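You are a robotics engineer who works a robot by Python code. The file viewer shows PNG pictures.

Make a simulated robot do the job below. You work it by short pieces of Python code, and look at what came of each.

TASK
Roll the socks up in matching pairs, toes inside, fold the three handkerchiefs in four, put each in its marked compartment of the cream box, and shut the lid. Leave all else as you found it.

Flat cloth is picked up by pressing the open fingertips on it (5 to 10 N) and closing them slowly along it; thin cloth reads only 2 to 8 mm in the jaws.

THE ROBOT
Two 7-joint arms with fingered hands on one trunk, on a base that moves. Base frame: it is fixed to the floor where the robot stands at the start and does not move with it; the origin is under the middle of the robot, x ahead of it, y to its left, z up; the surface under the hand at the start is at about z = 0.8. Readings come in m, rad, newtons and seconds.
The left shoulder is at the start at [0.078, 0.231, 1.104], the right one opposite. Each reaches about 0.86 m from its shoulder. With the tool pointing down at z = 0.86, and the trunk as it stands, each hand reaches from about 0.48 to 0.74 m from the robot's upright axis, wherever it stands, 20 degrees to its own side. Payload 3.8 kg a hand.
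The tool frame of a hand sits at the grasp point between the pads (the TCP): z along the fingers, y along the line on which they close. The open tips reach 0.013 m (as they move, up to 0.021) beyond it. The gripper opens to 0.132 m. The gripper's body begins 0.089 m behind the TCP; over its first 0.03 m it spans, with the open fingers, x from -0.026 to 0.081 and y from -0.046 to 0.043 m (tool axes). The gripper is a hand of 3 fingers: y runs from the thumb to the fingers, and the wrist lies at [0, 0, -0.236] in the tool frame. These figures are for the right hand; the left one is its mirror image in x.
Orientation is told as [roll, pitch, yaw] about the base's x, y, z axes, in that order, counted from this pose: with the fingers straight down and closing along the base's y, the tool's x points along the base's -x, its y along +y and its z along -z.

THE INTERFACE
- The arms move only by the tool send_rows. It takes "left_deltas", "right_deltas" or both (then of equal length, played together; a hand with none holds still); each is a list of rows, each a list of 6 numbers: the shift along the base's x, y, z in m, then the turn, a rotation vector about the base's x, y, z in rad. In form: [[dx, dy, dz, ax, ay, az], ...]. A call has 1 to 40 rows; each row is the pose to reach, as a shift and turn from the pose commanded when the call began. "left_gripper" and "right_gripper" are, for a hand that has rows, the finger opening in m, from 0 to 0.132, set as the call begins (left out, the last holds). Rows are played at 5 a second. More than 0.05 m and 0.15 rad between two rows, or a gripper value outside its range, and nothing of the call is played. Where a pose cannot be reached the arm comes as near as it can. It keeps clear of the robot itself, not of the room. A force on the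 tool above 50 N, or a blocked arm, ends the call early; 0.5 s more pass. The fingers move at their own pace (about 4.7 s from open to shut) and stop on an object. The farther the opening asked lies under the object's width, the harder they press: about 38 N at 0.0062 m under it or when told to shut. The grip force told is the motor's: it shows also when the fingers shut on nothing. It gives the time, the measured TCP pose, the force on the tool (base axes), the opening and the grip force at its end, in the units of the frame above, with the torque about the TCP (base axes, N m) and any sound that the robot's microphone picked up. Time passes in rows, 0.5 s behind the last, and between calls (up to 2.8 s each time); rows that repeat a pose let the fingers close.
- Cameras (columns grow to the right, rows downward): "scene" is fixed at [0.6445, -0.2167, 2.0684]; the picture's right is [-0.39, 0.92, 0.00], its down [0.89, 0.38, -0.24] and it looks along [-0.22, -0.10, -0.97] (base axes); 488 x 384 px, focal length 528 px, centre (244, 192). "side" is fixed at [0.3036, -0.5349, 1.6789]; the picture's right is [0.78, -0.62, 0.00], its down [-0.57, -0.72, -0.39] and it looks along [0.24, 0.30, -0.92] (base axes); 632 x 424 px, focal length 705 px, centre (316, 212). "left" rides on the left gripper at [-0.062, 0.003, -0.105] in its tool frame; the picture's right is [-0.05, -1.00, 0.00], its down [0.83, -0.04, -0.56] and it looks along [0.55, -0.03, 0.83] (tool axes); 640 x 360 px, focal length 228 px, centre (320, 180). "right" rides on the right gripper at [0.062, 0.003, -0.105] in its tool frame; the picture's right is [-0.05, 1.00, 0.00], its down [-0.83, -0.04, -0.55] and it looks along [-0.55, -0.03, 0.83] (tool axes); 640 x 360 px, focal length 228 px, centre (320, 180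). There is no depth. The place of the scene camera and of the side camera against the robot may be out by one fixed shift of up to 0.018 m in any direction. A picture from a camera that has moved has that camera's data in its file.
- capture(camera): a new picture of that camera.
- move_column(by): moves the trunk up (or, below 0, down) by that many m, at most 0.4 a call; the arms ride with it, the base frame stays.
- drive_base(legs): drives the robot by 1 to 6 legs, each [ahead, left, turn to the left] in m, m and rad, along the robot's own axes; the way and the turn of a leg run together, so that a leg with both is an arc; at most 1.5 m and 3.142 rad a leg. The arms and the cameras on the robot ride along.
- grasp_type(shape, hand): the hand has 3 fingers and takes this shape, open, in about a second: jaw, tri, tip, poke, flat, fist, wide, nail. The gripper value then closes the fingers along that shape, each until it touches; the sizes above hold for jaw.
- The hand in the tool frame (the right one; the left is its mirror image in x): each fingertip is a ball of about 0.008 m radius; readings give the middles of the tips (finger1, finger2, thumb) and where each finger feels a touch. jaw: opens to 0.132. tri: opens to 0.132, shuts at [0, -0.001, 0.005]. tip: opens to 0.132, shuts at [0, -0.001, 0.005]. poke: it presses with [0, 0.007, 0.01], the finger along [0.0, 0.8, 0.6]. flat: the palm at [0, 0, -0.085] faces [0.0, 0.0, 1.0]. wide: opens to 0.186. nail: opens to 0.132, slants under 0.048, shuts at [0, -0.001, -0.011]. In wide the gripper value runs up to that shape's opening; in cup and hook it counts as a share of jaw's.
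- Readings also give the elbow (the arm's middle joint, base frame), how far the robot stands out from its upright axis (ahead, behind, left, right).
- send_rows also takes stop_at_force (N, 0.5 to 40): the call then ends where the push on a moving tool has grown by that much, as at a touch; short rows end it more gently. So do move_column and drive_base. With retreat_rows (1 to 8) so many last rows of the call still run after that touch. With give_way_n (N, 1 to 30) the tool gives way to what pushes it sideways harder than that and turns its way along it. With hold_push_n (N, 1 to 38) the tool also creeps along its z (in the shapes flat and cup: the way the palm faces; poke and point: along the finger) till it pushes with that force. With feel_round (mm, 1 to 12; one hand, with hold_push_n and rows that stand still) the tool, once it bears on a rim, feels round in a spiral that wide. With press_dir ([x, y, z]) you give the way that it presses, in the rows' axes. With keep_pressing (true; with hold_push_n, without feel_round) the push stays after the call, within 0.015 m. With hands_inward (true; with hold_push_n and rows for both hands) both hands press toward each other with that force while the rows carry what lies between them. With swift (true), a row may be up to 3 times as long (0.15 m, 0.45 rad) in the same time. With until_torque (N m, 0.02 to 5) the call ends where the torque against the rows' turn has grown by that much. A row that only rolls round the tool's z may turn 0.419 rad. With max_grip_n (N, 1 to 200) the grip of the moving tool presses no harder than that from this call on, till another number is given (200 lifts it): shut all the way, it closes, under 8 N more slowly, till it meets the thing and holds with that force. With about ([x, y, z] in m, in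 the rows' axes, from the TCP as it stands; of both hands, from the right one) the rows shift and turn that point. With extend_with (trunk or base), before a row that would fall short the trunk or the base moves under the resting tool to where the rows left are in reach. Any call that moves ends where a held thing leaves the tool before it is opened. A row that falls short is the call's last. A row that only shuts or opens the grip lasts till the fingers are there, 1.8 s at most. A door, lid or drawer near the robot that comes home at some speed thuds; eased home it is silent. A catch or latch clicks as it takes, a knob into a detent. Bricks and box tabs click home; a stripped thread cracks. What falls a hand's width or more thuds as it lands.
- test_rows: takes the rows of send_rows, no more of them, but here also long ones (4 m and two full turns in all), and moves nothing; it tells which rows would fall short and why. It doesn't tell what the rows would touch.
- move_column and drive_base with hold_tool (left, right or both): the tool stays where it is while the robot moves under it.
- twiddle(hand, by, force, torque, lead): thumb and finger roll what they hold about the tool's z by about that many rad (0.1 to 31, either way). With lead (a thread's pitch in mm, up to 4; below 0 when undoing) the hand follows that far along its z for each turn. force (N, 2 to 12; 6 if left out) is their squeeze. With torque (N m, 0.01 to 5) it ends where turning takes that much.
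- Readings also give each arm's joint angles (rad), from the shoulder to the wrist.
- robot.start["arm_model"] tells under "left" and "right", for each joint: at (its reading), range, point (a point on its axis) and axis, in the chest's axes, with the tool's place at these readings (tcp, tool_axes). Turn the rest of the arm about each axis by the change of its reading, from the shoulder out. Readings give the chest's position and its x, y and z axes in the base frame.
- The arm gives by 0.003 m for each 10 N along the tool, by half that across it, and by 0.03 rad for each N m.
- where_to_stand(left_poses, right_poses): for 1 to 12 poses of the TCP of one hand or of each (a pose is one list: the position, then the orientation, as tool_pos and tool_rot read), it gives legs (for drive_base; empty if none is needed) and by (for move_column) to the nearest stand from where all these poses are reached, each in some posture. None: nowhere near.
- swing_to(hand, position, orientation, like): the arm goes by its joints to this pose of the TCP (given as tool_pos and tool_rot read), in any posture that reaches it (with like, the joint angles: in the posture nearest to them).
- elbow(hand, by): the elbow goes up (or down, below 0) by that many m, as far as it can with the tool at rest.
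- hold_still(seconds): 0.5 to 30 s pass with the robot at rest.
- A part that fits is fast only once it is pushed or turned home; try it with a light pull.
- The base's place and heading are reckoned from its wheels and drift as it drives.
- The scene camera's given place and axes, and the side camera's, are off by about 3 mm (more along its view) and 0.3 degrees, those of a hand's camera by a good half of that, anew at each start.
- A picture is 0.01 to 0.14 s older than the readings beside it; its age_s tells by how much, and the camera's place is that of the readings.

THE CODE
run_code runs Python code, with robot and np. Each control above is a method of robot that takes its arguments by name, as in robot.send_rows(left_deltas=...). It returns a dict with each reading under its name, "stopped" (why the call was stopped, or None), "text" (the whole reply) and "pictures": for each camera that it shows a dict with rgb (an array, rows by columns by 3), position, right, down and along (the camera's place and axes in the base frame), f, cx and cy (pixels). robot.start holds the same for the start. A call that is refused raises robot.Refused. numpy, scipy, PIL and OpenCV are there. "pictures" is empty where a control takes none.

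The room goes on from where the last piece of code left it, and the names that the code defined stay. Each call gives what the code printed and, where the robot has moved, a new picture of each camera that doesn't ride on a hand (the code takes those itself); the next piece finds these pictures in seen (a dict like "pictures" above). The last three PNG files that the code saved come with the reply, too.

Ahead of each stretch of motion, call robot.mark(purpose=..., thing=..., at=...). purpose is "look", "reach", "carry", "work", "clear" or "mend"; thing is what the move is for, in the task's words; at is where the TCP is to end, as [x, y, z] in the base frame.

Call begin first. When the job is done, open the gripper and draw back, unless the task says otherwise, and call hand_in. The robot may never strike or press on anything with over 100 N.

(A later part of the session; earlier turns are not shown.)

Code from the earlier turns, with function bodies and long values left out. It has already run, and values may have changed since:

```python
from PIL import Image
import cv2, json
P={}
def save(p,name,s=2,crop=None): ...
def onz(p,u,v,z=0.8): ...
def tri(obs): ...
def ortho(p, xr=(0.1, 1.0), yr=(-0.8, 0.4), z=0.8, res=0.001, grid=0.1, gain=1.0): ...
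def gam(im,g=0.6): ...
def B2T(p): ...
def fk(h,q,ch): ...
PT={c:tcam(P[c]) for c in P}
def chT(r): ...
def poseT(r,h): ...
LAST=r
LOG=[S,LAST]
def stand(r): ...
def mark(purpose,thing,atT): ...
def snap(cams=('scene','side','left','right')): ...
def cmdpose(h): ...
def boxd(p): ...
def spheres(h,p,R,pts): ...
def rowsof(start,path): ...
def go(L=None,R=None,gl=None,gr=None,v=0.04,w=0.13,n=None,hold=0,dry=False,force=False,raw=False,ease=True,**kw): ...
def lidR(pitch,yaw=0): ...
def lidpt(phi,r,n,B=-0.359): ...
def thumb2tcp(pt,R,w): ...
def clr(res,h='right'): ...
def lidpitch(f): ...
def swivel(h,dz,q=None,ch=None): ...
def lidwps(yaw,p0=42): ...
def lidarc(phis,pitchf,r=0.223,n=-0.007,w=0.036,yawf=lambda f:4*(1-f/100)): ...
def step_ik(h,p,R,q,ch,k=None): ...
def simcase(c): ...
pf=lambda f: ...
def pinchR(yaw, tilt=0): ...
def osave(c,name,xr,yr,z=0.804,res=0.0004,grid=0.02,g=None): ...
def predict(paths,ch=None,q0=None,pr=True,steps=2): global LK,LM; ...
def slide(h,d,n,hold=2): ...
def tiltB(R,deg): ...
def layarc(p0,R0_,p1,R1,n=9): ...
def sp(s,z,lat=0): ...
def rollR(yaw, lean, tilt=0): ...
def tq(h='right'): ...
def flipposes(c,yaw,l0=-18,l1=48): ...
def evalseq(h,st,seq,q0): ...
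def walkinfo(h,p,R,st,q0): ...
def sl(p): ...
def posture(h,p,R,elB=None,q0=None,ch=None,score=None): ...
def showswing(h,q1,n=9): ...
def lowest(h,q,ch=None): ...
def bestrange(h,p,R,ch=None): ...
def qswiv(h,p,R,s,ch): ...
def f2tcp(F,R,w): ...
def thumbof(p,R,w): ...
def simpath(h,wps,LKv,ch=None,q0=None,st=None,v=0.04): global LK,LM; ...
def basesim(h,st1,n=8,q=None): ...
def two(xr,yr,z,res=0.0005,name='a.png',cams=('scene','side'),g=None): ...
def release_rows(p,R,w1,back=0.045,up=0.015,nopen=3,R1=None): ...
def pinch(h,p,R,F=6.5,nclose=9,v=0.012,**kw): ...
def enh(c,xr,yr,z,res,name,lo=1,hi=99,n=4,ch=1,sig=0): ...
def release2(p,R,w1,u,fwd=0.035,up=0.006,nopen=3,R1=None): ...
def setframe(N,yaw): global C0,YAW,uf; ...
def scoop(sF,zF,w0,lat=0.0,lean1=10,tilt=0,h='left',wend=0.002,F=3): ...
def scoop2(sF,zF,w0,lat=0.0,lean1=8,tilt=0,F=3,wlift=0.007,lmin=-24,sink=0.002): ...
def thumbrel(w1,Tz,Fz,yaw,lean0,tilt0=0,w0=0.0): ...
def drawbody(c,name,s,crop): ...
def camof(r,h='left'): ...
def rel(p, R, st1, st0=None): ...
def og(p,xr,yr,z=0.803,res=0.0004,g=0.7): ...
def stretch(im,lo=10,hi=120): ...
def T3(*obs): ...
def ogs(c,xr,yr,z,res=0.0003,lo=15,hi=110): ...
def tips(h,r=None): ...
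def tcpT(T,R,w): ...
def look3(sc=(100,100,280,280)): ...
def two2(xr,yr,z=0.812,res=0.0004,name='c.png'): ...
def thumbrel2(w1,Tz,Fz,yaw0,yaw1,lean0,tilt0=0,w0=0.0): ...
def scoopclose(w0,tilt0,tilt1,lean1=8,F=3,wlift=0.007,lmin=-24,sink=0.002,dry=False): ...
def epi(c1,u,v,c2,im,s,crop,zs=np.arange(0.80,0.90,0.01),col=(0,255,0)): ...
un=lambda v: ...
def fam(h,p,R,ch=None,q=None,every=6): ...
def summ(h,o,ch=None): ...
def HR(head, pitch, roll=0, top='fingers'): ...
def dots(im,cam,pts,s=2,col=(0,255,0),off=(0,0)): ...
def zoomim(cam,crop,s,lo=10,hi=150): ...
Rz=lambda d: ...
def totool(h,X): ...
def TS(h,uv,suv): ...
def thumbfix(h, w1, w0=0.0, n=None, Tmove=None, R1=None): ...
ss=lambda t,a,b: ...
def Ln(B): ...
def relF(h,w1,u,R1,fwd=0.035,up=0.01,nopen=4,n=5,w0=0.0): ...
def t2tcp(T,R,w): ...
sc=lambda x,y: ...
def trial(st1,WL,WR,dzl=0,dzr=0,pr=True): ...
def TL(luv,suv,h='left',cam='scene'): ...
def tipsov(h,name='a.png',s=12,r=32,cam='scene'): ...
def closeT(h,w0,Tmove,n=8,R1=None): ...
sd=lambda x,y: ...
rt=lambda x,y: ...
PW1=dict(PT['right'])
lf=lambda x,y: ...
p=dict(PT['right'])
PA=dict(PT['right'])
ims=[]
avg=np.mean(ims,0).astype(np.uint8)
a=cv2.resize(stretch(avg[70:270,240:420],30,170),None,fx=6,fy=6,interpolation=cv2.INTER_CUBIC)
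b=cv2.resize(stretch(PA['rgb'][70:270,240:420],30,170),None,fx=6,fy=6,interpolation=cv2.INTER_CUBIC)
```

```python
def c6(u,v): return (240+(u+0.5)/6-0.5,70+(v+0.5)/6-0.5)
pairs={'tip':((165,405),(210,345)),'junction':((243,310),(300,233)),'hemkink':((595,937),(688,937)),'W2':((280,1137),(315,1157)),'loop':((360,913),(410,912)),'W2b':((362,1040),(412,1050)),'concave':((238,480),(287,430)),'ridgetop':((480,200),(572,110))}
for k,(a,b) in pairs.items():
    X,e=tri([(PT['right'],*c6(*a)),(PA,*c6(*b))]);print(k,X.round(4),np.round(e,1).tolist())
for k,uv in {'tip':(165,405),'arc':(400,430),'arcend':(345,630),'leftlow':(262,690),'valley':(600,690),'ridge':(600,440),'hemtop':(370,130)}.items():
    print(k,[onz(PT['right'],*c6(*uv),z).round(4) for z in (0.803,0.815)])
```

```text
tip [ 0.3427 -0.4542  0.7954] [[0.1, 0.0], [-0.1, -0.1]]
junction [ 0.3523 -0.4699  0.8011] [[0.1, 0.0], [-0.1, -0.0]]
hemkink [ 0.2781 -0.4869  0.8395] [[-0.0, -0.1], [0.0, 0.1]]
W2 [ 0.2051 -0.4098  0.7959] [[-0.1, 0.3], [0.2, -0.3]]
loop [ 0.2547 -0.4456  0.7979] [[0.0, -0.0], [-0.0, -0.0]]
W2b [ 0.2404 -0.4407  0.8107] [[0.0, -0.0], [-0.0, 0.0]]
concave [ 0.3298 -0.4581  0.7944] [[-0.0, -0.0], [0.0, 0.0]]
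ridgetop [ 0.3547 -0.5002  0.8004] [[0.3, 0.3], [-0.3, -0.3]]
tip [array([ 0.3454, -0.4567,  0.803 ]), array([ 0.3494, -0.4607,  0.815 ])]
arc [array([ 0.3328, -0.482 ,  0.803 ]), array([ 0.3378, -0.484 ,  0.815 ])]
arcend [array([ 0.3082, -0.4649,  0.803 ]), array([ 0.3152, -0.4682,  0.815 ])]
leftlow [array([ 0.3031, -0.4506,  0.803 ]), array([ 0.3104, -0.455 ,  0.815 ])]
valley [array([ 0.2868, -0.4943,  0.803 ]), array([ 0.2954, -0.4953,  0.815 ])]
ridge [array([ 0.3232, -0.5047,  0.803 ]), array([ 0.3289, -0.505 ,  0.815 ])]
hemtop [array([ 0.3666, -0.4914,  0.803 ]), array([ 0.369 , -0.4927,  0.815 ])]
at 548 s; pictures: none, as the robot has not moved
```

```python
pg=np.array([0.329,-0.506,0.811])
mark('mend','white handkerchief',pg)
r=go(R=[(pg+[0.002,0.002,0.015],HR(-100,1.5)),(pg,HR(-100,1.5))],v=0.012,w=0.07)
r=go(R=[],n=4,hold_push_n=7,force=True);print(tq(),tips('right'))
snap();save(gam(P['right']['rgb'],0.7),'a.png',3,(160,20,640,360))
```

```text
pred right 5 rows; err 0.000 wallL 0.618 wallR 0.050 back 0.477 table 0.072 box 0.110 atlim [] el [ 0.081 -0.336  1.022] q [ 1.15  0.15  1.18  1.05 -0.76 -1.72  1.09]
t 549.3 stand [-0.25  -0.114  5.555] stopped: None
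  L p [ 0.2752 -0.0398  0.94  ] z [ 0.66 -0.58 -0.47] y [ 0.35 -0.31  0.88] w 0.0303 gf 0.1 F [-0.6 -0.2 -0.1] el [-0.106  0.239  0.912] q [ 0.56  0.39 -0.35  1.96  0.71 -1.06 -0.1 ]
  R p [ 0.3288 -0.5065  0.8114] z [-0.   -0.03 -1.  ] y [-0.17 -0.99  0.02] w 0.0507 gf 0.1 F [-0.3  0.5  0.1] el [ 0.08  -0.336  1.021] q [ 1.15  0.15  1.18  1.05 -0.76 -1.72  1.09]
   > right joints allow a turn about the tool's z of: [2.094, -4.887]
   > stops so far: 2
 pred right 4 rows; err 0.000 wallL 0.626 wallR 0.049 back 0.485 table 0.072 box 0.110 atlim [] el [ 0.081 -0.336  1.021] q [ 1.15  0.15  1.18  1.06 -0.76 -1.72  1.09]
t 550.3 stand [-0.25  -0.114  5.555] stopped: None
  L p [ 0.2745 -0.0393  0.9395] z [ 0.66 -0.58 -0.47] y [ 0.35 -0.31  0.88] w 0.0303 gf 0.1 F [-0.7 -0.1 -0.1] el [-0.107  0.238  0.912] q [ 0.56  0.39 -0.35  1.95  0.71 -1.06 -0.11]
  R p [ 0.3289 -0.5061  0.8076] z [-0.   -0.02 -1.  ] y [-0.17 -0.99  0.02] w 0.0510 gf 0.1 F [-1.   0.4  8.8] el [ 0.08  -0.338  1.02 ] q [ 1.15  0.15  1.18  1.04 -0.75 -1.71  1.09]
   > left_mean force: [-0.67, -0.04, 0.0]
   > right_mean force: [-0.56, 0.66, 4.13]
   > right_touch: [-, -, [-0.0044, -0.0377, 0.013]]
   > right joints allow a turn about the tool's z of: [2.094, -4.887]
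   > stops so far: 2
[ 0.107 -0.009 -0.01 ] ['right_fingertips: [[0.0124, 0.0329, 0.0054], [-0.0124, 0.0333, 0.0036], [0.0001, -0.0338, 0.0039]]', 'right_touch: [-, -, [-0.0044, -0.0377, 0.013]]']
at 550 s; pictures: scene, side, a.png
```

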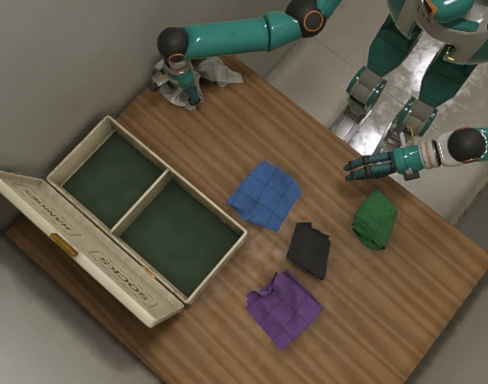

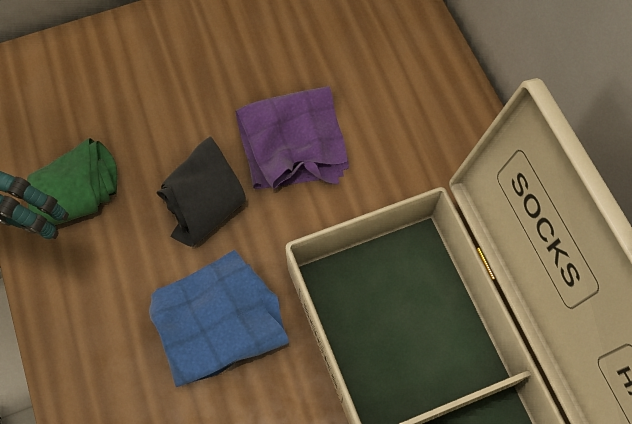

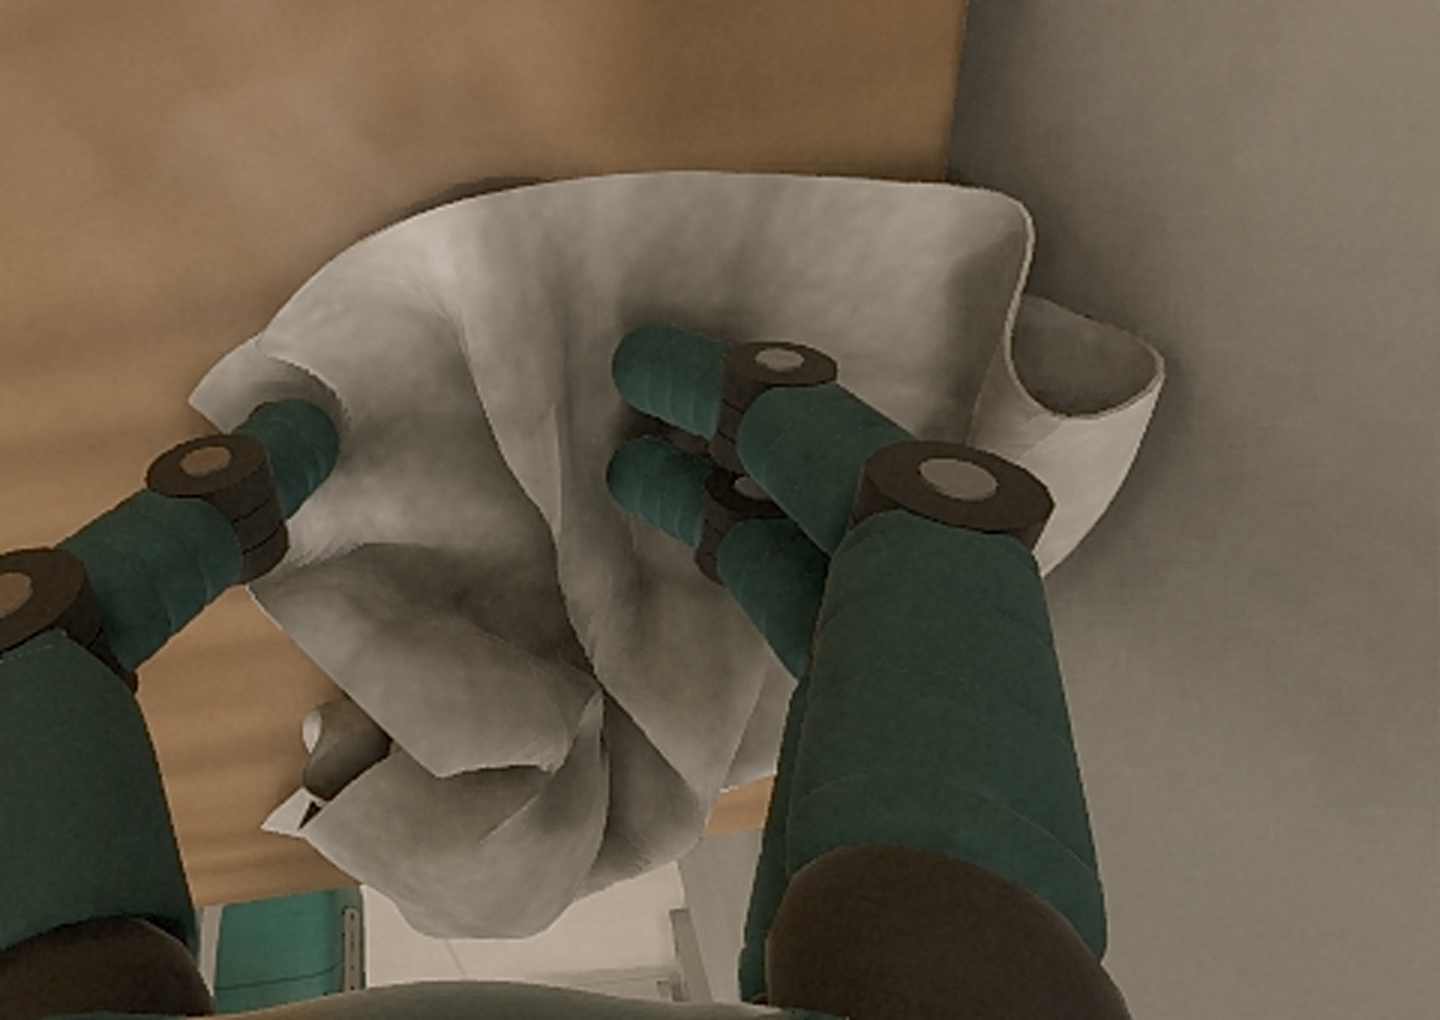

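```python
r=go(R=[],gr=0.0,n=11,hold_push_n=7,max_grip_n=15,force=True);print(tq(),tips('right'))
snap();save(gam(P['right']['rgb'],0.7),'a.png',3,(160,20,640,360))
```

```text
pred right 11 rows; err 0.000 wallL 0.629 wallR 0.049 back 0.485 table 0.065 box 0.108 atlim [] el [ 0.079 -0.339  1.02 ] q [ 1.14  0.15  1.18  1.03 -0.75 -1.7   1.1 ]
t 555.3 stand [-0.25  -0.114  5.555] stopped: None
  L p [ 0.2747 -0.0394  0.9403] z [ 0.66 -0.58 -0.47] y [ 0.35 -0.31  0.88] w 0.0303 gf 0.1 F [-0.5 -0.  -0.3] el [-0.106  0.239  0.912] q [ 0.56  0.39 -0.35  1.96  0.71 -1.06 -0.1 ]
  R p [ 0.3291 -0.5068  0.8095] z [ 0.   -0.03 -1.  ] y [-0.17 -0.98  0.03] w 0.0000 gf 15.1 F [-1.1  0.1  7. ] el [ 0.08  -0.337  1.02 ] q [ 1.15  0.15  1.18  1.05 -0.75 -1.71  1.09]
   > left_mean force: [-0.6, 0.13, -0.17]
   > right_mean force: [-0.98, 0.43, 7.13]
   > right joints allow a turn about the tool's z of: [2.094, -4.887]
   > stops so far: 2
[-0.085  0.121  0.013] ['right_fingertips: [[0.0125, 0.0031, 0.0056], [-0.0123, 0.002, 0.0047], [-0.0004, -0.0111, 0.0039]]']
at 555 s; pictures: scene, side, a.png
```

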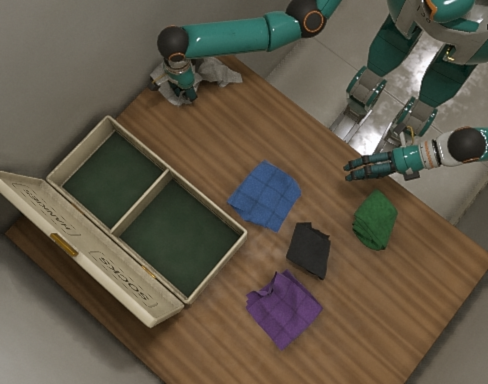

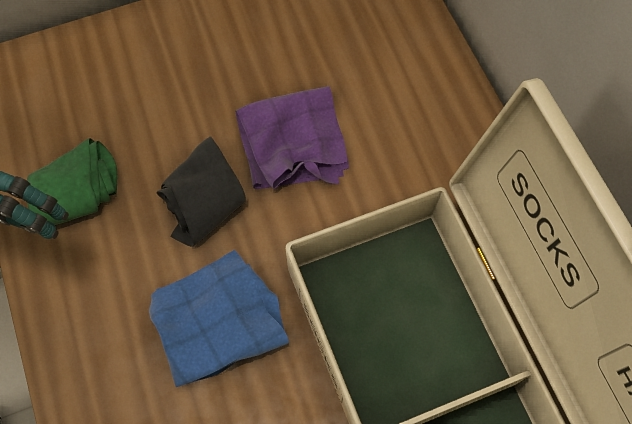

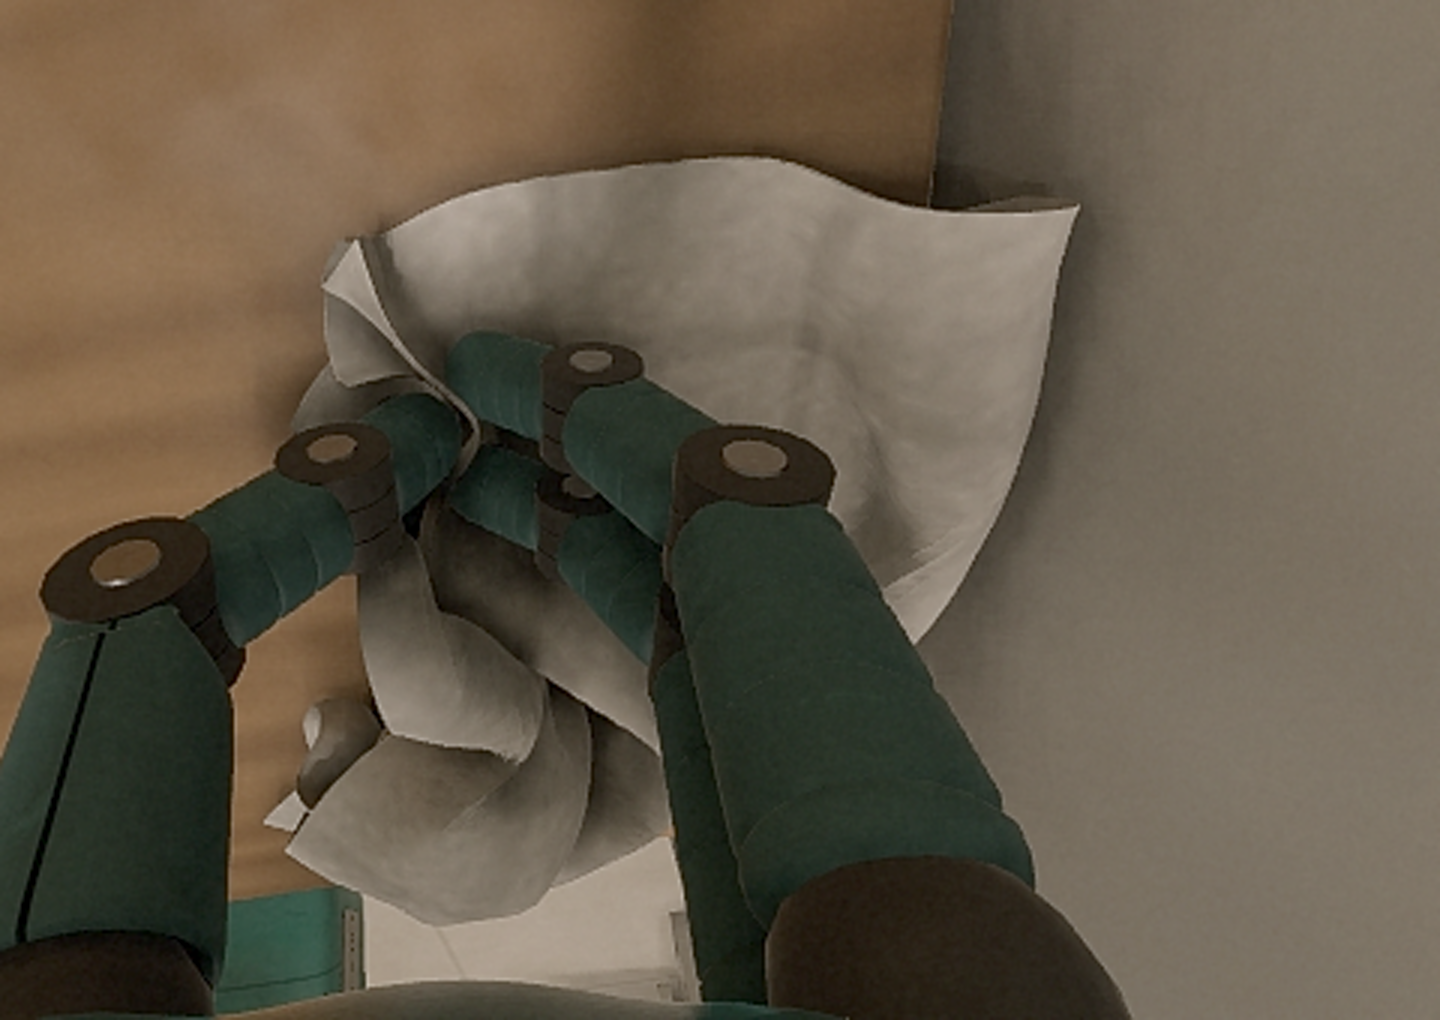

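```python
def hpr(R):
    z=R[:,2];pit=np.degrees(np.arccos(-z[2]));hd=np.degrees(np.arctan2(z[1],z[0]))
    R0=HR(hd,pit);M=R0.T@R;return round(hd),round(pit),round(np.degrees(np.arctan2(M[1,0],M[0,0])))
for i,r in enumerate(LOG):
    if 'left_tool_pos' not in r: continue
    pl,Rl=poseT(r,'left');pr,Rr=poseT(r,'right')
    if max(pl[2],pr[2])>1.05 and r['t']>280:
        print(i,r['t'],np.round(stand(r),2),'L',pl.round(3),hpr(Rl),'%.3f'%r['left_width'],'R',pr.round(3),hpr(Rr),'%.3f'%r['right_width'])
```

```text
173 363.5 [-0.12 -0.12  5.78] L [0.56  0.011 1.19 ] (-28, 65, -150) 0.000 R [ 0.57  -0.191  1.021] (55, 78, 0) 0.044
174 371.1 [-0.12 -0.12  5.78] L [ 0.48 -0.04  1.2 ] (-83, 65, -150) 0.000 R [ 0.453 -0.184  1.006] (55, 80, 90) 0.035
175 374.7 [-0.12 -0.12  5.78] L [ 0.48 -0.04  1.2 ] (-83, 65, -149) 0.000 R [ 0.512 -0.102  0.981] (55, 80, 90) 0.029
176 377.8 [-0.12 -0.12  5.78] L [ 0.48 -0.04  1.2 ] (-83, 65, -149) 0.000 R [ 0.512 -0.102  0.981] (55, 80, 90) 0.000
177 381.3 [-0.12 -0.12  5.78] L [0.5   0.021 1.02 ] (-50, 75, -90) 0.000 R [ 0.56 -0.08  1.21] (40, 70, 0) 0.000
178 386.1 [-0.12 -0.12  5.78] L [0.487 0.035 1.014] (-50, 75, -90) 0.035 R [ 0.56 -0.08  1.21] (40, 70, 0) 0.000
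179 388.8 [-0.12 -0.12  5.78] L [0.484 0.04  0.975] (-50, 78, -90) 0.035 R [ 0.56  -0.08   1.211] (40, 70, 0) 0.000
180 396.6 [-0.12 -0.12  5.78] L [ 0.587 -0.023  1.007] (-43, 79, -90) 0.035 R [ 0.56  -0.08   1.211] (40, 70, 0) 0.000
181 398.5 [-0.12 -0.12  5.78] L [ 0.584 -0.025  1.007] (-43, 79, -90) 0.000 R [ 0.56 -0.08  1.21] (40, 70, 0) 0.000
182 402.7 [-0.12 -0.12  5.78] L [0.599 0.148 1.099] (-8, 55, 0) 0.000 R [ 0.6   -0.049  1.1  ] (52, 62, 0) 0.000
183 402.7 [-0.12 -0.12  5.78] L [0.599 0.148 1.099] (-8, 55, 0) 0.000 R [ 0.6   -0.049  1.1  ] (52, 62, 0) 0.000
184 405.3 [-0.12 -0.12  5.78] L [0.599 0.148 1.1  ] (-8, 55, 0) 0.000 R [ 0.6  -0.05  1.1 ] (52, 62, 0) 0.000
185 407.4 [ 0.04 -0.12  5.96] L [0.758 0.156 1.1  ] (-8, 55, 0) 0.000 R [ 0.759 -0.042  1.1  ] (52, 62, 0) 0.000
210 461.5 [-0.25 -0.11  5.56] L [ 0.37  -0.1    1.235] (-50, 72, 0) 0.000 R [ 0.364 -0.3    0.965] (5, 16, 0) 0.031
211 464.2 [-0.25 -0.11  5.56] L [ 0.37  -0.1    1.235] (-50, 72, 0) 0.000 R [ 0.364 -0.3    0.965] (6, 16, 1) 0.031
212 467.8 [-0.25 -0.11  5.56] L [ 0.37  -0.1    1.235] (-50, 72, 0) 0.000 R [ 0.309 -0.235  0.99 ] (45, 88, 90) 0.032
213 469.1 [-0.25 -0.11  5.56] L [ 0.37  -0.1    1.235] (-50, 72, 0) 0.000 R [ 0.305 -0.235  1.07 ] (45, 102, 90) 0.032
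214 472.1 [-0.25 -0.11  5.56] L [ 0.37  -0.1    1.234] (-50, 72, 0) 0.000 R [ 0.332 -0.179  1.042] (60, 115, 170) 0.040
215 473.4 [-0.25 -0.11  5.56] L [ 0.37  -0.1    1.235] (-50, 72, 0) 0.000 R [ 0.346 -0.157  1.085] (60, 115, 170) 0.040
216 478.1 [-0.25 -0.11  5.56] L [ 0.37  -0.1    1.235] (-50, 72, 0) 0.000 R [ 0.347 -0.155  1.087] (60, 115, 170) 0.000
217 482.9 [-0.25 -0.11  5.56] L [ 0.37  -0.06   1.215] (-52, 72, 0) 0.000 R [ 0.369 -0.218  1.206] (40, 74, 10) 0.000
218 486.0 [-0.25 -0.11  5.56] L [ 0.37  -0.026  1.213] (-54, 72, 0) 0.000 R [ 0.369 -0.217  1.206] (40, 74, 10) 0.000
219 491.2 [-0.25 -0.11  5.56] L [ 0.37  -0.025  1.213] (-54, 72, 0) 0.000 R [ 0.369 -0.217  1.206] (40, 74, 10) 0.000
220 494.0 [-0.25 -0.11  5.56] L [ 0.274 -0.107  1.089] (-58, 55, 0) 0.000 R [ 0.275 -0.334  1.09 ] (36, 55, 0) 0.000
at 555 s; pictures: none, as the robot has not moved
```

```python
for W in ([((0.33,-0.485,0.92),HR(-80,8)),((0.335,-0.41,1.08),HR(-20,30)),((0.35,-0.29,1.2),HR(25,55)),((0.36,-0.16,1.235),HR(45,72))],
          [((0.335,-0.48,0.92),HR(-70,10)),((0.35,-0.40,1.07),HR(0,38)),((0.36,-0.29,1.19),HR(35,62)),((0.36,-0.16,1.235),HR(45,75))]):
    res=go(R=W,v=0.035,w=0.13,dry=True)
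    print([ (np.round(o[2][3],2).tolist()) for o in res['right'][::3]])
```

```text
pred right 24 rows; err 0.000 wallL 0.425 wallR 0.056 back 0.484 table 0.083 box 0.113 atlim [np.int64(2), np.int64(6)] el [ 0.044 -0.138  1.129] q [ 1.63 -0.38  1.13  1.88 -0.05 -1.91 -0.97]
   alt right elbow B range -0.332 -0.123 end [ 0.044 -0.138  1.129] ok True
[[0.08, -0.33, 1.02], [0.09, -0.31, 1.04], [0.08, -0.28, 1.04], [0.08, -0.26, 1.05], [0.08, -0.23, 1.06], [0.08, -0.2, 1.1], [0.07, -0.16, 1.15], [0.05, -0.13, 1.16]]
 pred right 25 rows; err 0.000 wallL 0.417 wallR 0.057 back 0.483 table 0.081 box 0.112 atlim [np.int64(2), np.int64(6)] el [ 0.043 -0.142  1.114] q [ 1.57 -0.38  1.09  1.9   0.04 -1.88 -0.94]
   alt right elbow B range -0.332 -0.098 end [ 1.000e-03 -9.800e-02  1.278e+00] ok True
[[0.08, -0.33, 1.02], [0.08, -0.31, 1.03], [0.08, -0.29, 1.02], [0.07, -0.28, 1.01], [0.07, -0.28, 1.01], [0.07, -0.24, 1.05], [0.08, -0.18, 1.14], [0.06, -0.14, 1.19], [0.04, -0.14, 1.11]]
at 555 s; pictures: scene, side
```

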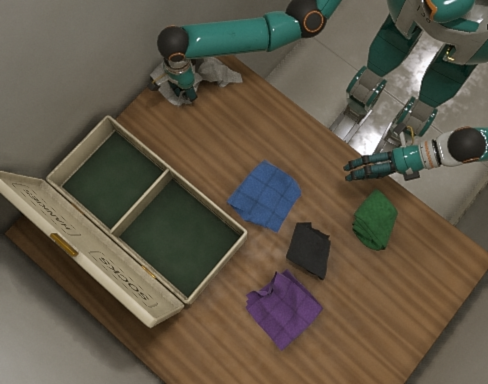

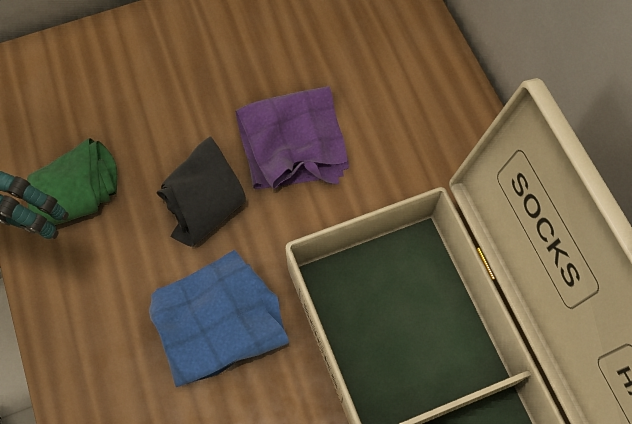

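```python
for i in (210,211,212,213,217,220,221,222): print(i,LOG[i]['right_joint angles'],B2T(LOG[i]['right_elbow']).round(3),LOG[i]['left_joint angles'],B2T(LOG[i]['left_elbow']).round(3))
```

```text
210 [1.134, 0.798, -0.56, 1.48, 0.988, -1.728, 0.649] [ 0.08  -0.484  1.092] [1.288, 0.349, -0.187, 1.538, 1.014, -1.211, -0.103] [0.057 0.186 1.086]
211 [1.04, 0.56, -0.216, 1.471, 0.654, -1.936, 0.456] [ 0.077 -0.435  1.038] [1.292, 0.351, -0.187, 1.538, 1.014, -1.213, -0.103] [0.058 0.186 1.087]
212 [0.314, 0.131, 0.271, 1.944, 1.183, -0.983, 0.717] [-0.126 -0.387  0.866] [1.29, 0.351, -0.187, 1.538, 1.014, -1.211, -0.103] [0.058 0.186 1.087]
213 [0.358, 0.087, 0.312, 1.995, 1.335, -0.901, 0.651] [-0.115 -0.371  0.868] [1.288, 0.351, -0.187, 1.538, 1.014, -1.211, -0.103] [0.058 0.186 1.086]
217 [0.946, 0.778, -0.07, 1.916, 1.0, -1.152, 0.326] [ 0.051 -0.508  1.052] [1.229, 0.41, -0.14, 1.531, 1.131, -1.23, -0.232] [0.047 0.211 1.074]
220 [0.63, 0.616, 0.347, 2.18, 1.012, -1.73, -0.017] [-0.017 -0.506  0.965] [1.063, 0.405, -0.337, 1.824, 1.065, -1.408, -0.065] [0.02  0.217 1.023]
221 [0.789, 0.508, 0.152, 1.344, 0.869, -1.232, -0.518] [ 0.025 -0.457  0.975] [1.141, 0.19, -0.401, 0.988, 0.915, -0.841, -0.396] [0.035 0.143 1.025]
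222 [0.412, 0.494, 0.176, 1.639, 0.948, -1.267, -0.62] [-0.08  -0.487  0.913] [0.899, 0.264, -0.552, 1.319, 1.018, -1.091, -0.55] [-0.015  0.18   0.964]
at 555 s; pictures: none, as the robot has not moved
```

```python
ch=chT(LAST);q0=np.array(LAST['right_joint angles']);print('sw now',lowest('right',q0))
for W1 in ([((0.332,-0.485,0.92),HR(-75,12)),((0.345,-0.40,1.10),HR(-10,48))],[((0.332,-0.485,0.92),HR(-75,15)),((0.345,-0.42,1.08),HR(-25,55))],[((0.332,-0.485,0.92),HR(-75,15)),((0.35,-0.38,1.13),HR(0,62))]):
    ok,o=simpath('right',W1,0.0);print(ok,summ('right',o),o[-1][2][3].round(3))
    q1=swivel('right',-0.3,o[-1][0]);print('  after',lowest('right',q1),q1.round(2),fk('right',q1,ch)[2][3].round(3))
    W2=[((0.355,-0.29,1.2),HR(25,66)),((0.36,-0.16,1.235),HR(45,72))]
    ok,o=simpath('right',W2,0.0,ch,{'right':q1},(np.array(W1[-1][0]),W1[-1][1]));print('  ',ok,summ('right',o),o[-1][2][3].round(3))
```

```text
sw now -42.91371257571268
True err 0.0001 elB -0.331..-0.268 sw -22 q2min -0.04 q4 1.09..2.03 q6 -1.93..-1.74 q7 -0.31..1.04 qend [ 1.09 -0.04  0.6   2.03 -0.42 -1.91 -0.31] [ 0.056 -0.27   1.001]
  after -5.226607445362884 [ 0.98  0.17  0.41  2.02 -0.18 -1.99 -0.05] [ 0.055 -0.341  0.984]
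   True err 0.0001 elB -0.341..-0.262 sw -17 q2min -0.01 q4 1.86..2.06 q6 -1.99..-1.79 q7 -0.40..-0.08 qend [ 1.22 -0.01  0.49  1.86  0.48 -1.79 -0.4 ] [ 0.078 -0.262  1.041]
True err 0.0001 elB -0.330..-0.258 sw -19 q2min -0.11 q4 1.09..2.05 q6 -1.87..-1.68 q7 -0.08..1.04 qend [ 0.95 -0.11  0.5   2.05 -0.59 -1.68 -0.08] [ 0.023 -0.261  0.966]
  after -1.7031127580073042 [ 0.86  0.12  0.29  2.05 -0.41 -1.81  0.16] [ 0.026 -0.335  0.953]
   True err 0.0001 elB -0.343..-0.275 sw -13 q2min 0.03 q4 1.86..2.12 q6 -1.89..-1.76 q7 -0.35..0.11 qend [ 1.2   0.03  0.45  1.86  0.52 -1.76 -0.35] [ 0.08  -0.275  1.038]
True err 0.0001 elB -0.330..-0.261 sw -23 q2min -0.08 q4 1.09..2.15 q6 -1.88..-1.73 q7 -0.39..1.04 qend [ 1.02 -0.07  0.62  2.15 -0.17 -1.78 -0.39] [ 0.04  -0.271  0.981]
  after -1.3976918480683034 [ 0.87  0.21  0.38  2.14  0.06 -1.79 -0.05] [ 0.035 -0.364  0.962]
   True err 0.0002 elB -0.364..-0.293 sw -9 q2min 0.09 q4 1.86..2.14 q6 -1.86..-1.73 q7 -0.29..-0.07 qend [ 1.18  0.09  0.39  1.86  0.58 -1.73 -0.29] [ 0.082 -0.293  1.035]
at 555 s; pictures: scene, side
```

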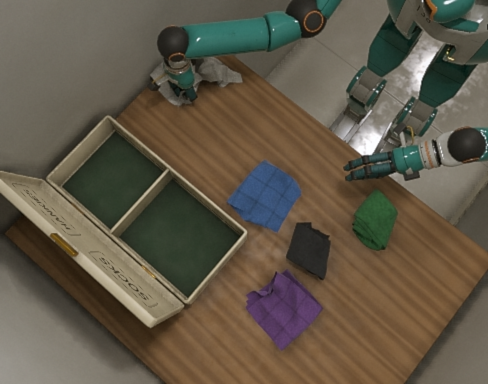

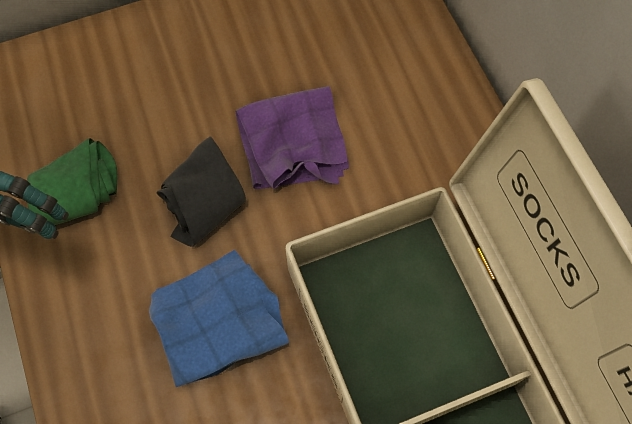

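```python
for W in ([((0.332,-0.485,0.92),HR(-75,15)),((0.35,-0.42,1.08),HR(-25,58)),((0.37,-0.30,1.19),HR(10,75)),((0.37,-0.17,1.235),HR(35,82))],
          [((0.332,-0.485,0.92),HR(-75,20)),((0.36,-0.42,1.08),HR(-30,68)),((0.38,-0.30,1.19),HR(5,85)),((0.37,-0.17,1.235),HR(35,88))],
          [((0.332,-0.485,0.92),HR(-70,20)),((0.36,-0.42,1.08),HR(-10,68)),((0.38,-0.30,1.19),HR(25,85)),((0.37,-0.17,1.235),HR(50,88))]):
    for lk in (0.0,1.0):
        ok,o=simpath('right',W,lk);print(ok,summ('right',o),o[-1][2][3].round(3))
```

```text
True err 0.0001 elB -0.330..-0.232 sw -21 q2min -0.15 q4 1.09..2.14 q6 -1.87..-1.57 q7 -0.44..1.04 qend [ 1.13 -0.15  0.5   1.99  0.33 -1.57 -0.44] [ 0.046 -0.232  1.009]
True err 0.0001 elB -0.330..-0.230 sw -21 q2min -0.19 q4 1.09..2.14 q6 -1.83..-1.57 q7 -0.44..1.04 qend [ 1.13 -0.16  0.5   1.99  0.33 -1.57 -0.44] [ 0.046 -0.23   1.01 ]
True err 0.0001 elB -0.329..-0.252 sw -9 q2min -0.16 q4 1.10..2.14 q6 -1.83..-1.31 q7 -0.30..1.05 qend [ 0.99 -0.01  0.33  2.01  0.47 -1.36 -0.3 ] [ 0.041 -0.283  0.978]
True err 0.0001 elB -0.329..-0.238 sw -8 q2min -0.18 q4 1.10..2.14 q6 -1.80..-1.31 q7 -0.28..1.05 qend [ 0.98  0.    0.32  2.01  0.47 -1.35 -0.28] [ 0.041 -0.287  0.977]
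True err 0.0001 elB -0.330..-0.262 sw -18 q2min -0.13 q4 1.09..2.15 q6 -1.83..-1.45 q7 -0.54..1.04 qend [ 1.08 -0.01  0.54  1.85  0.77 -1.51 -0.54] [ 0.058 -0.279  1.001]
True err 0.0001 elB -0.330..-0.244 sw -19 q2min -0.17 q4 1.09..2.15 q6 -1.80..-1.45 q7 -0.55..1.04 qend [ 1.09 -0.03  0.56  1.85  0.75 -1.52 -0.55] [ 0.058 -0.274  1.003]
at 555 s; pictures: scene, side
```

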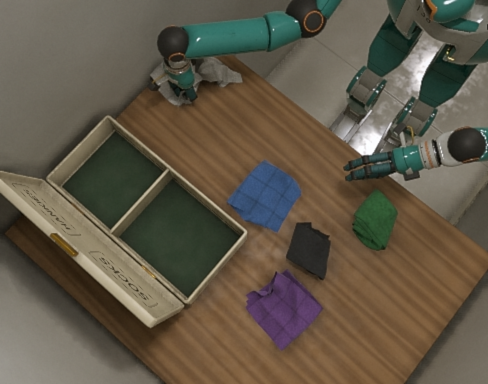

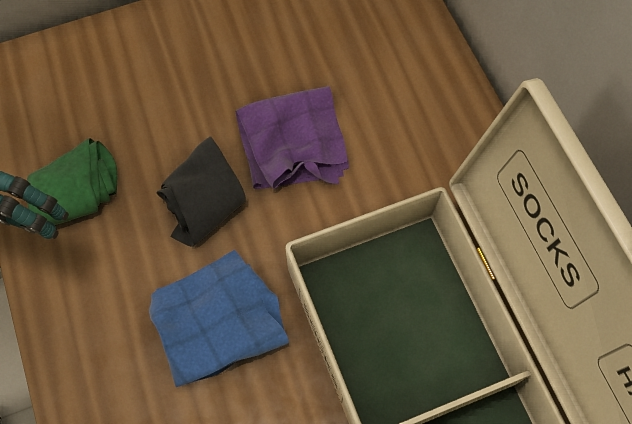

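```python
W=[((0.332,-0.485,0.92),HR(-75,20)),((0.36,-0.43,1.08),HR(-30,68)),((0.38,-0.31,1.2),HR(5,84)),((0.37,-0.17,1.235),HR(35,85))]
mark('carry','white handkerchief',W[-1][0])
r=go(R=W,v=0.032,w=0.13,hold=3);print(tips('right'))
snap();save(P['side'],'a.png',2);save(gam(P['left']['rgb'],0.8),'b.png',2);save(gam(P['right']['rgb'],0.8),'c.png',2)
```

```text
pred right 27 rows; err 0.000 wallL 0.518 wallR 0.061 back 0.485 table 0.081 box 0.113 atlim [] el [ 0.047 -0.274  0.988] q [ 1.03 -0.03  0.36  2.    0.43 -1.44 -0.31]
   alt right elbow B range -0.329 -0.24 end [ 0.047 -0.274  0.988] ok True
t 560.8 stand [-0.25  -0.114  5.555] stopped: None
  L p [ 0.2751 -0.0396  0.94  ] z [ 0.66 -0.58 -0.47] y [ 0.35 -0.31  0.88] w 0.0303 gf 0.1 F [-0.5  0.   0. ] el [-0.106  0.239  0.912] q [ 0.57  0.39 -0.35  1.96  0.71 -1.06 -0.1 ]
  R p [ 0.37   -0.1689  1.2358] z [ 0.82  0.57 -0.09] y [0.07 0.05 1.  ] w 0.0000 gf 15.0 F [-1.6  0.4 -0.5] el [ 0.048 -0.273  0.988] q [ 1.03 -0.03  0.36  2.    0.43 -1.44 -0.3 ]
   > left_mean force: [-0.46, 0.08, 0.04]
   > right_mean force: [-1.29, 0.69, -0.67]
   > right joints allow a turn about the tool's z of: [3.665, -5.76]
   > stops so far: 2
['right_fingertips: [[0.012, 0.001, 0.0051], [-0.0122, 0.0013, 0.005], [-0.0005, -0.0101, 0.0041]]']
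at 562 s; pictures: scene, side, a.png, b.png, c.png
```

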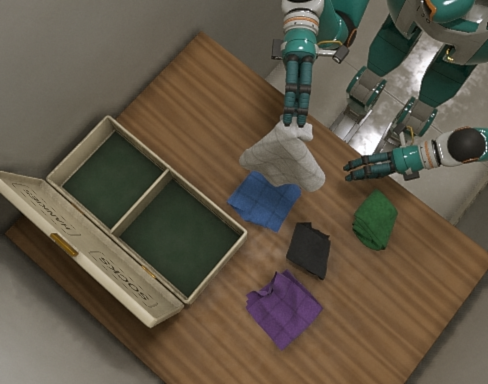

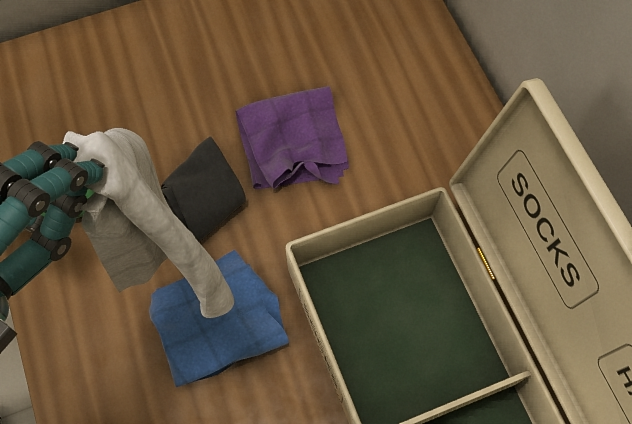

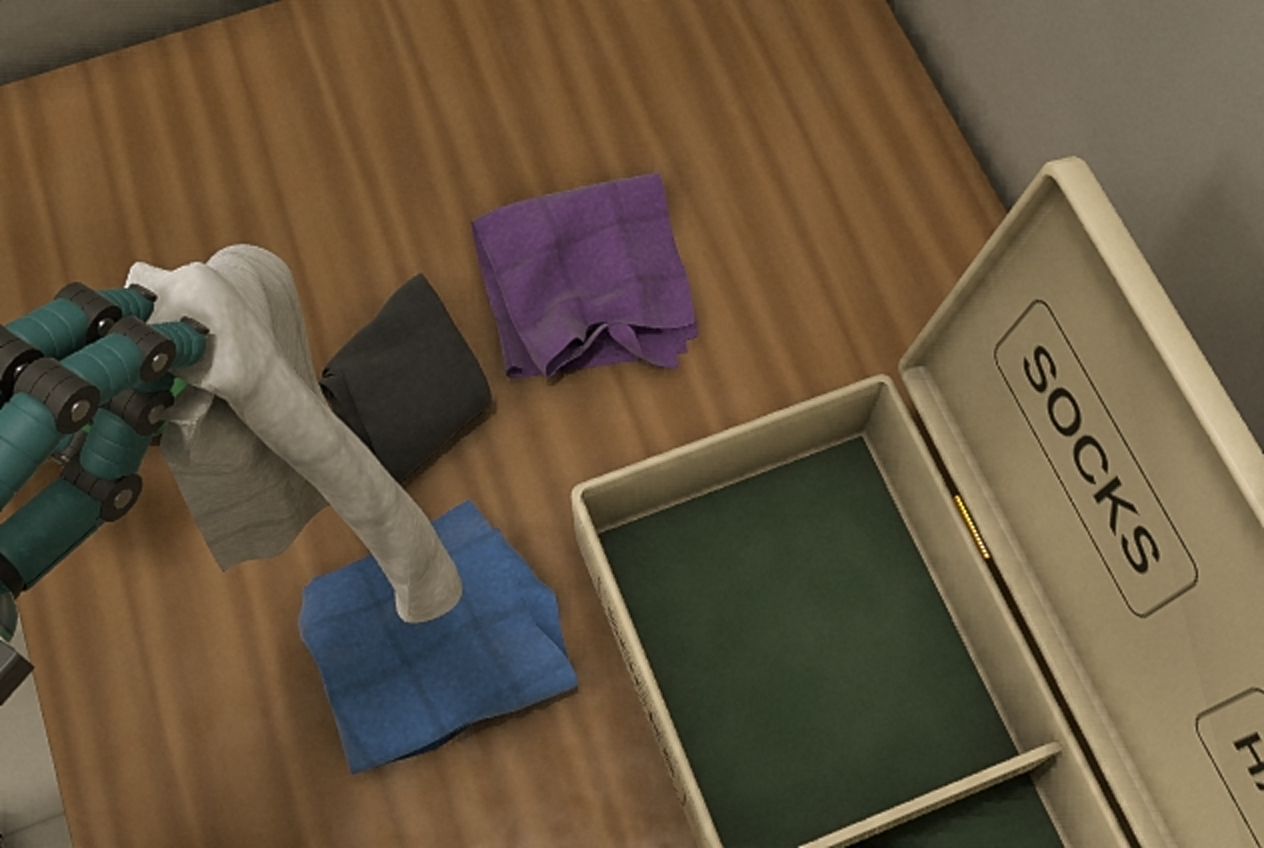

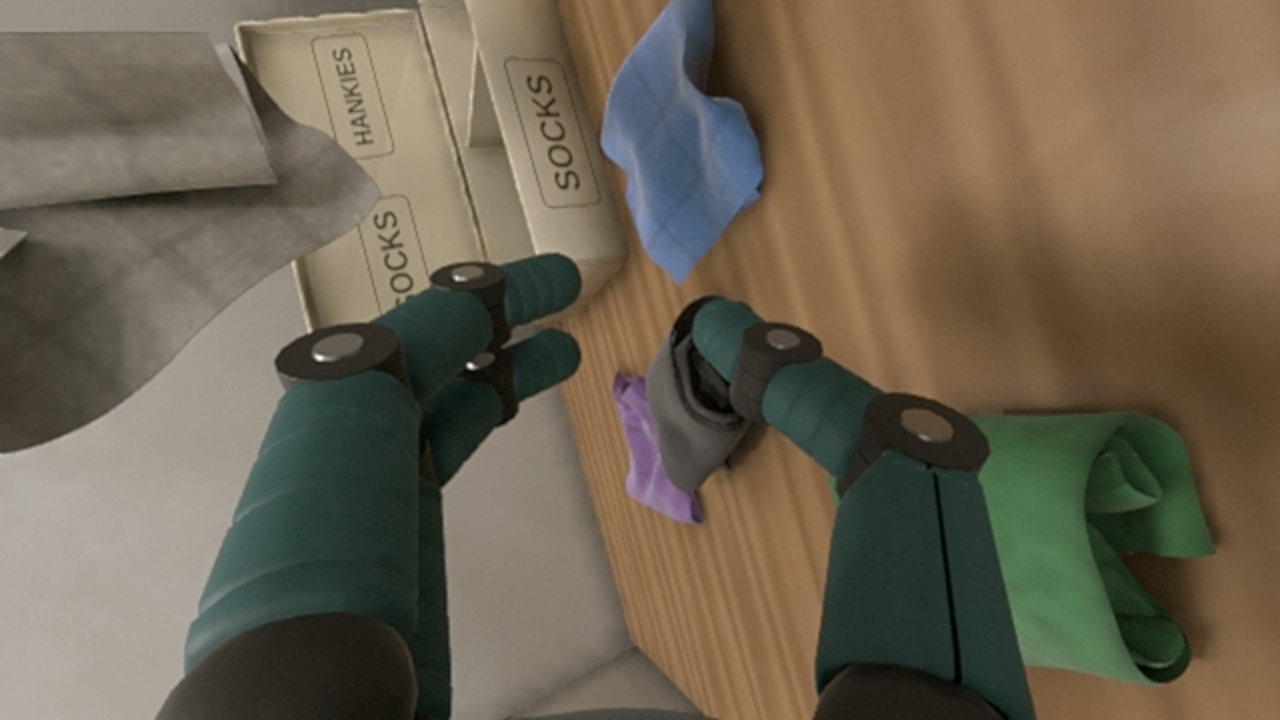

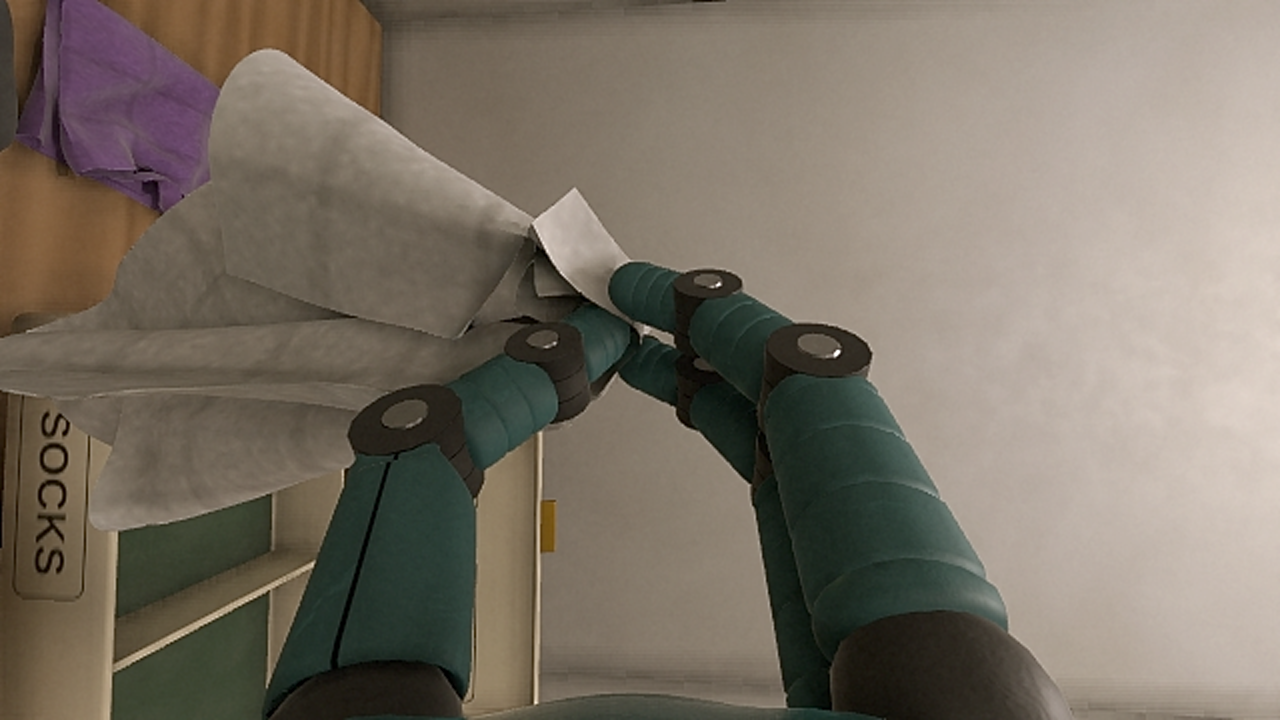

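```python
snap()
im=np.rot90(stretch(P['left']['rgb'],30,190),-1)
Image.fromarray(cv2.resize(np.ascontiguousarray(im[:260]),None,fx=3.5,fy=3.5,interpolation=cv2.INTER_CUBIC)).save('a.png')
im=np.rot90(stretch(P['right']['rgb'],30,190),1)
Image.fromarray(cv2.resize(np.ascontiguousarray(im[300:,:300]),None,fx=3.5,fy=3.5,interpolation=cv2.INTER_CUBIC)).save('b.png')
save(stretch(P['scene']['rgb'],20,180),'c.png',9,(230,105,340,205))
```

```text
at 563 s; pictures: a.png, b.png, c.png
```

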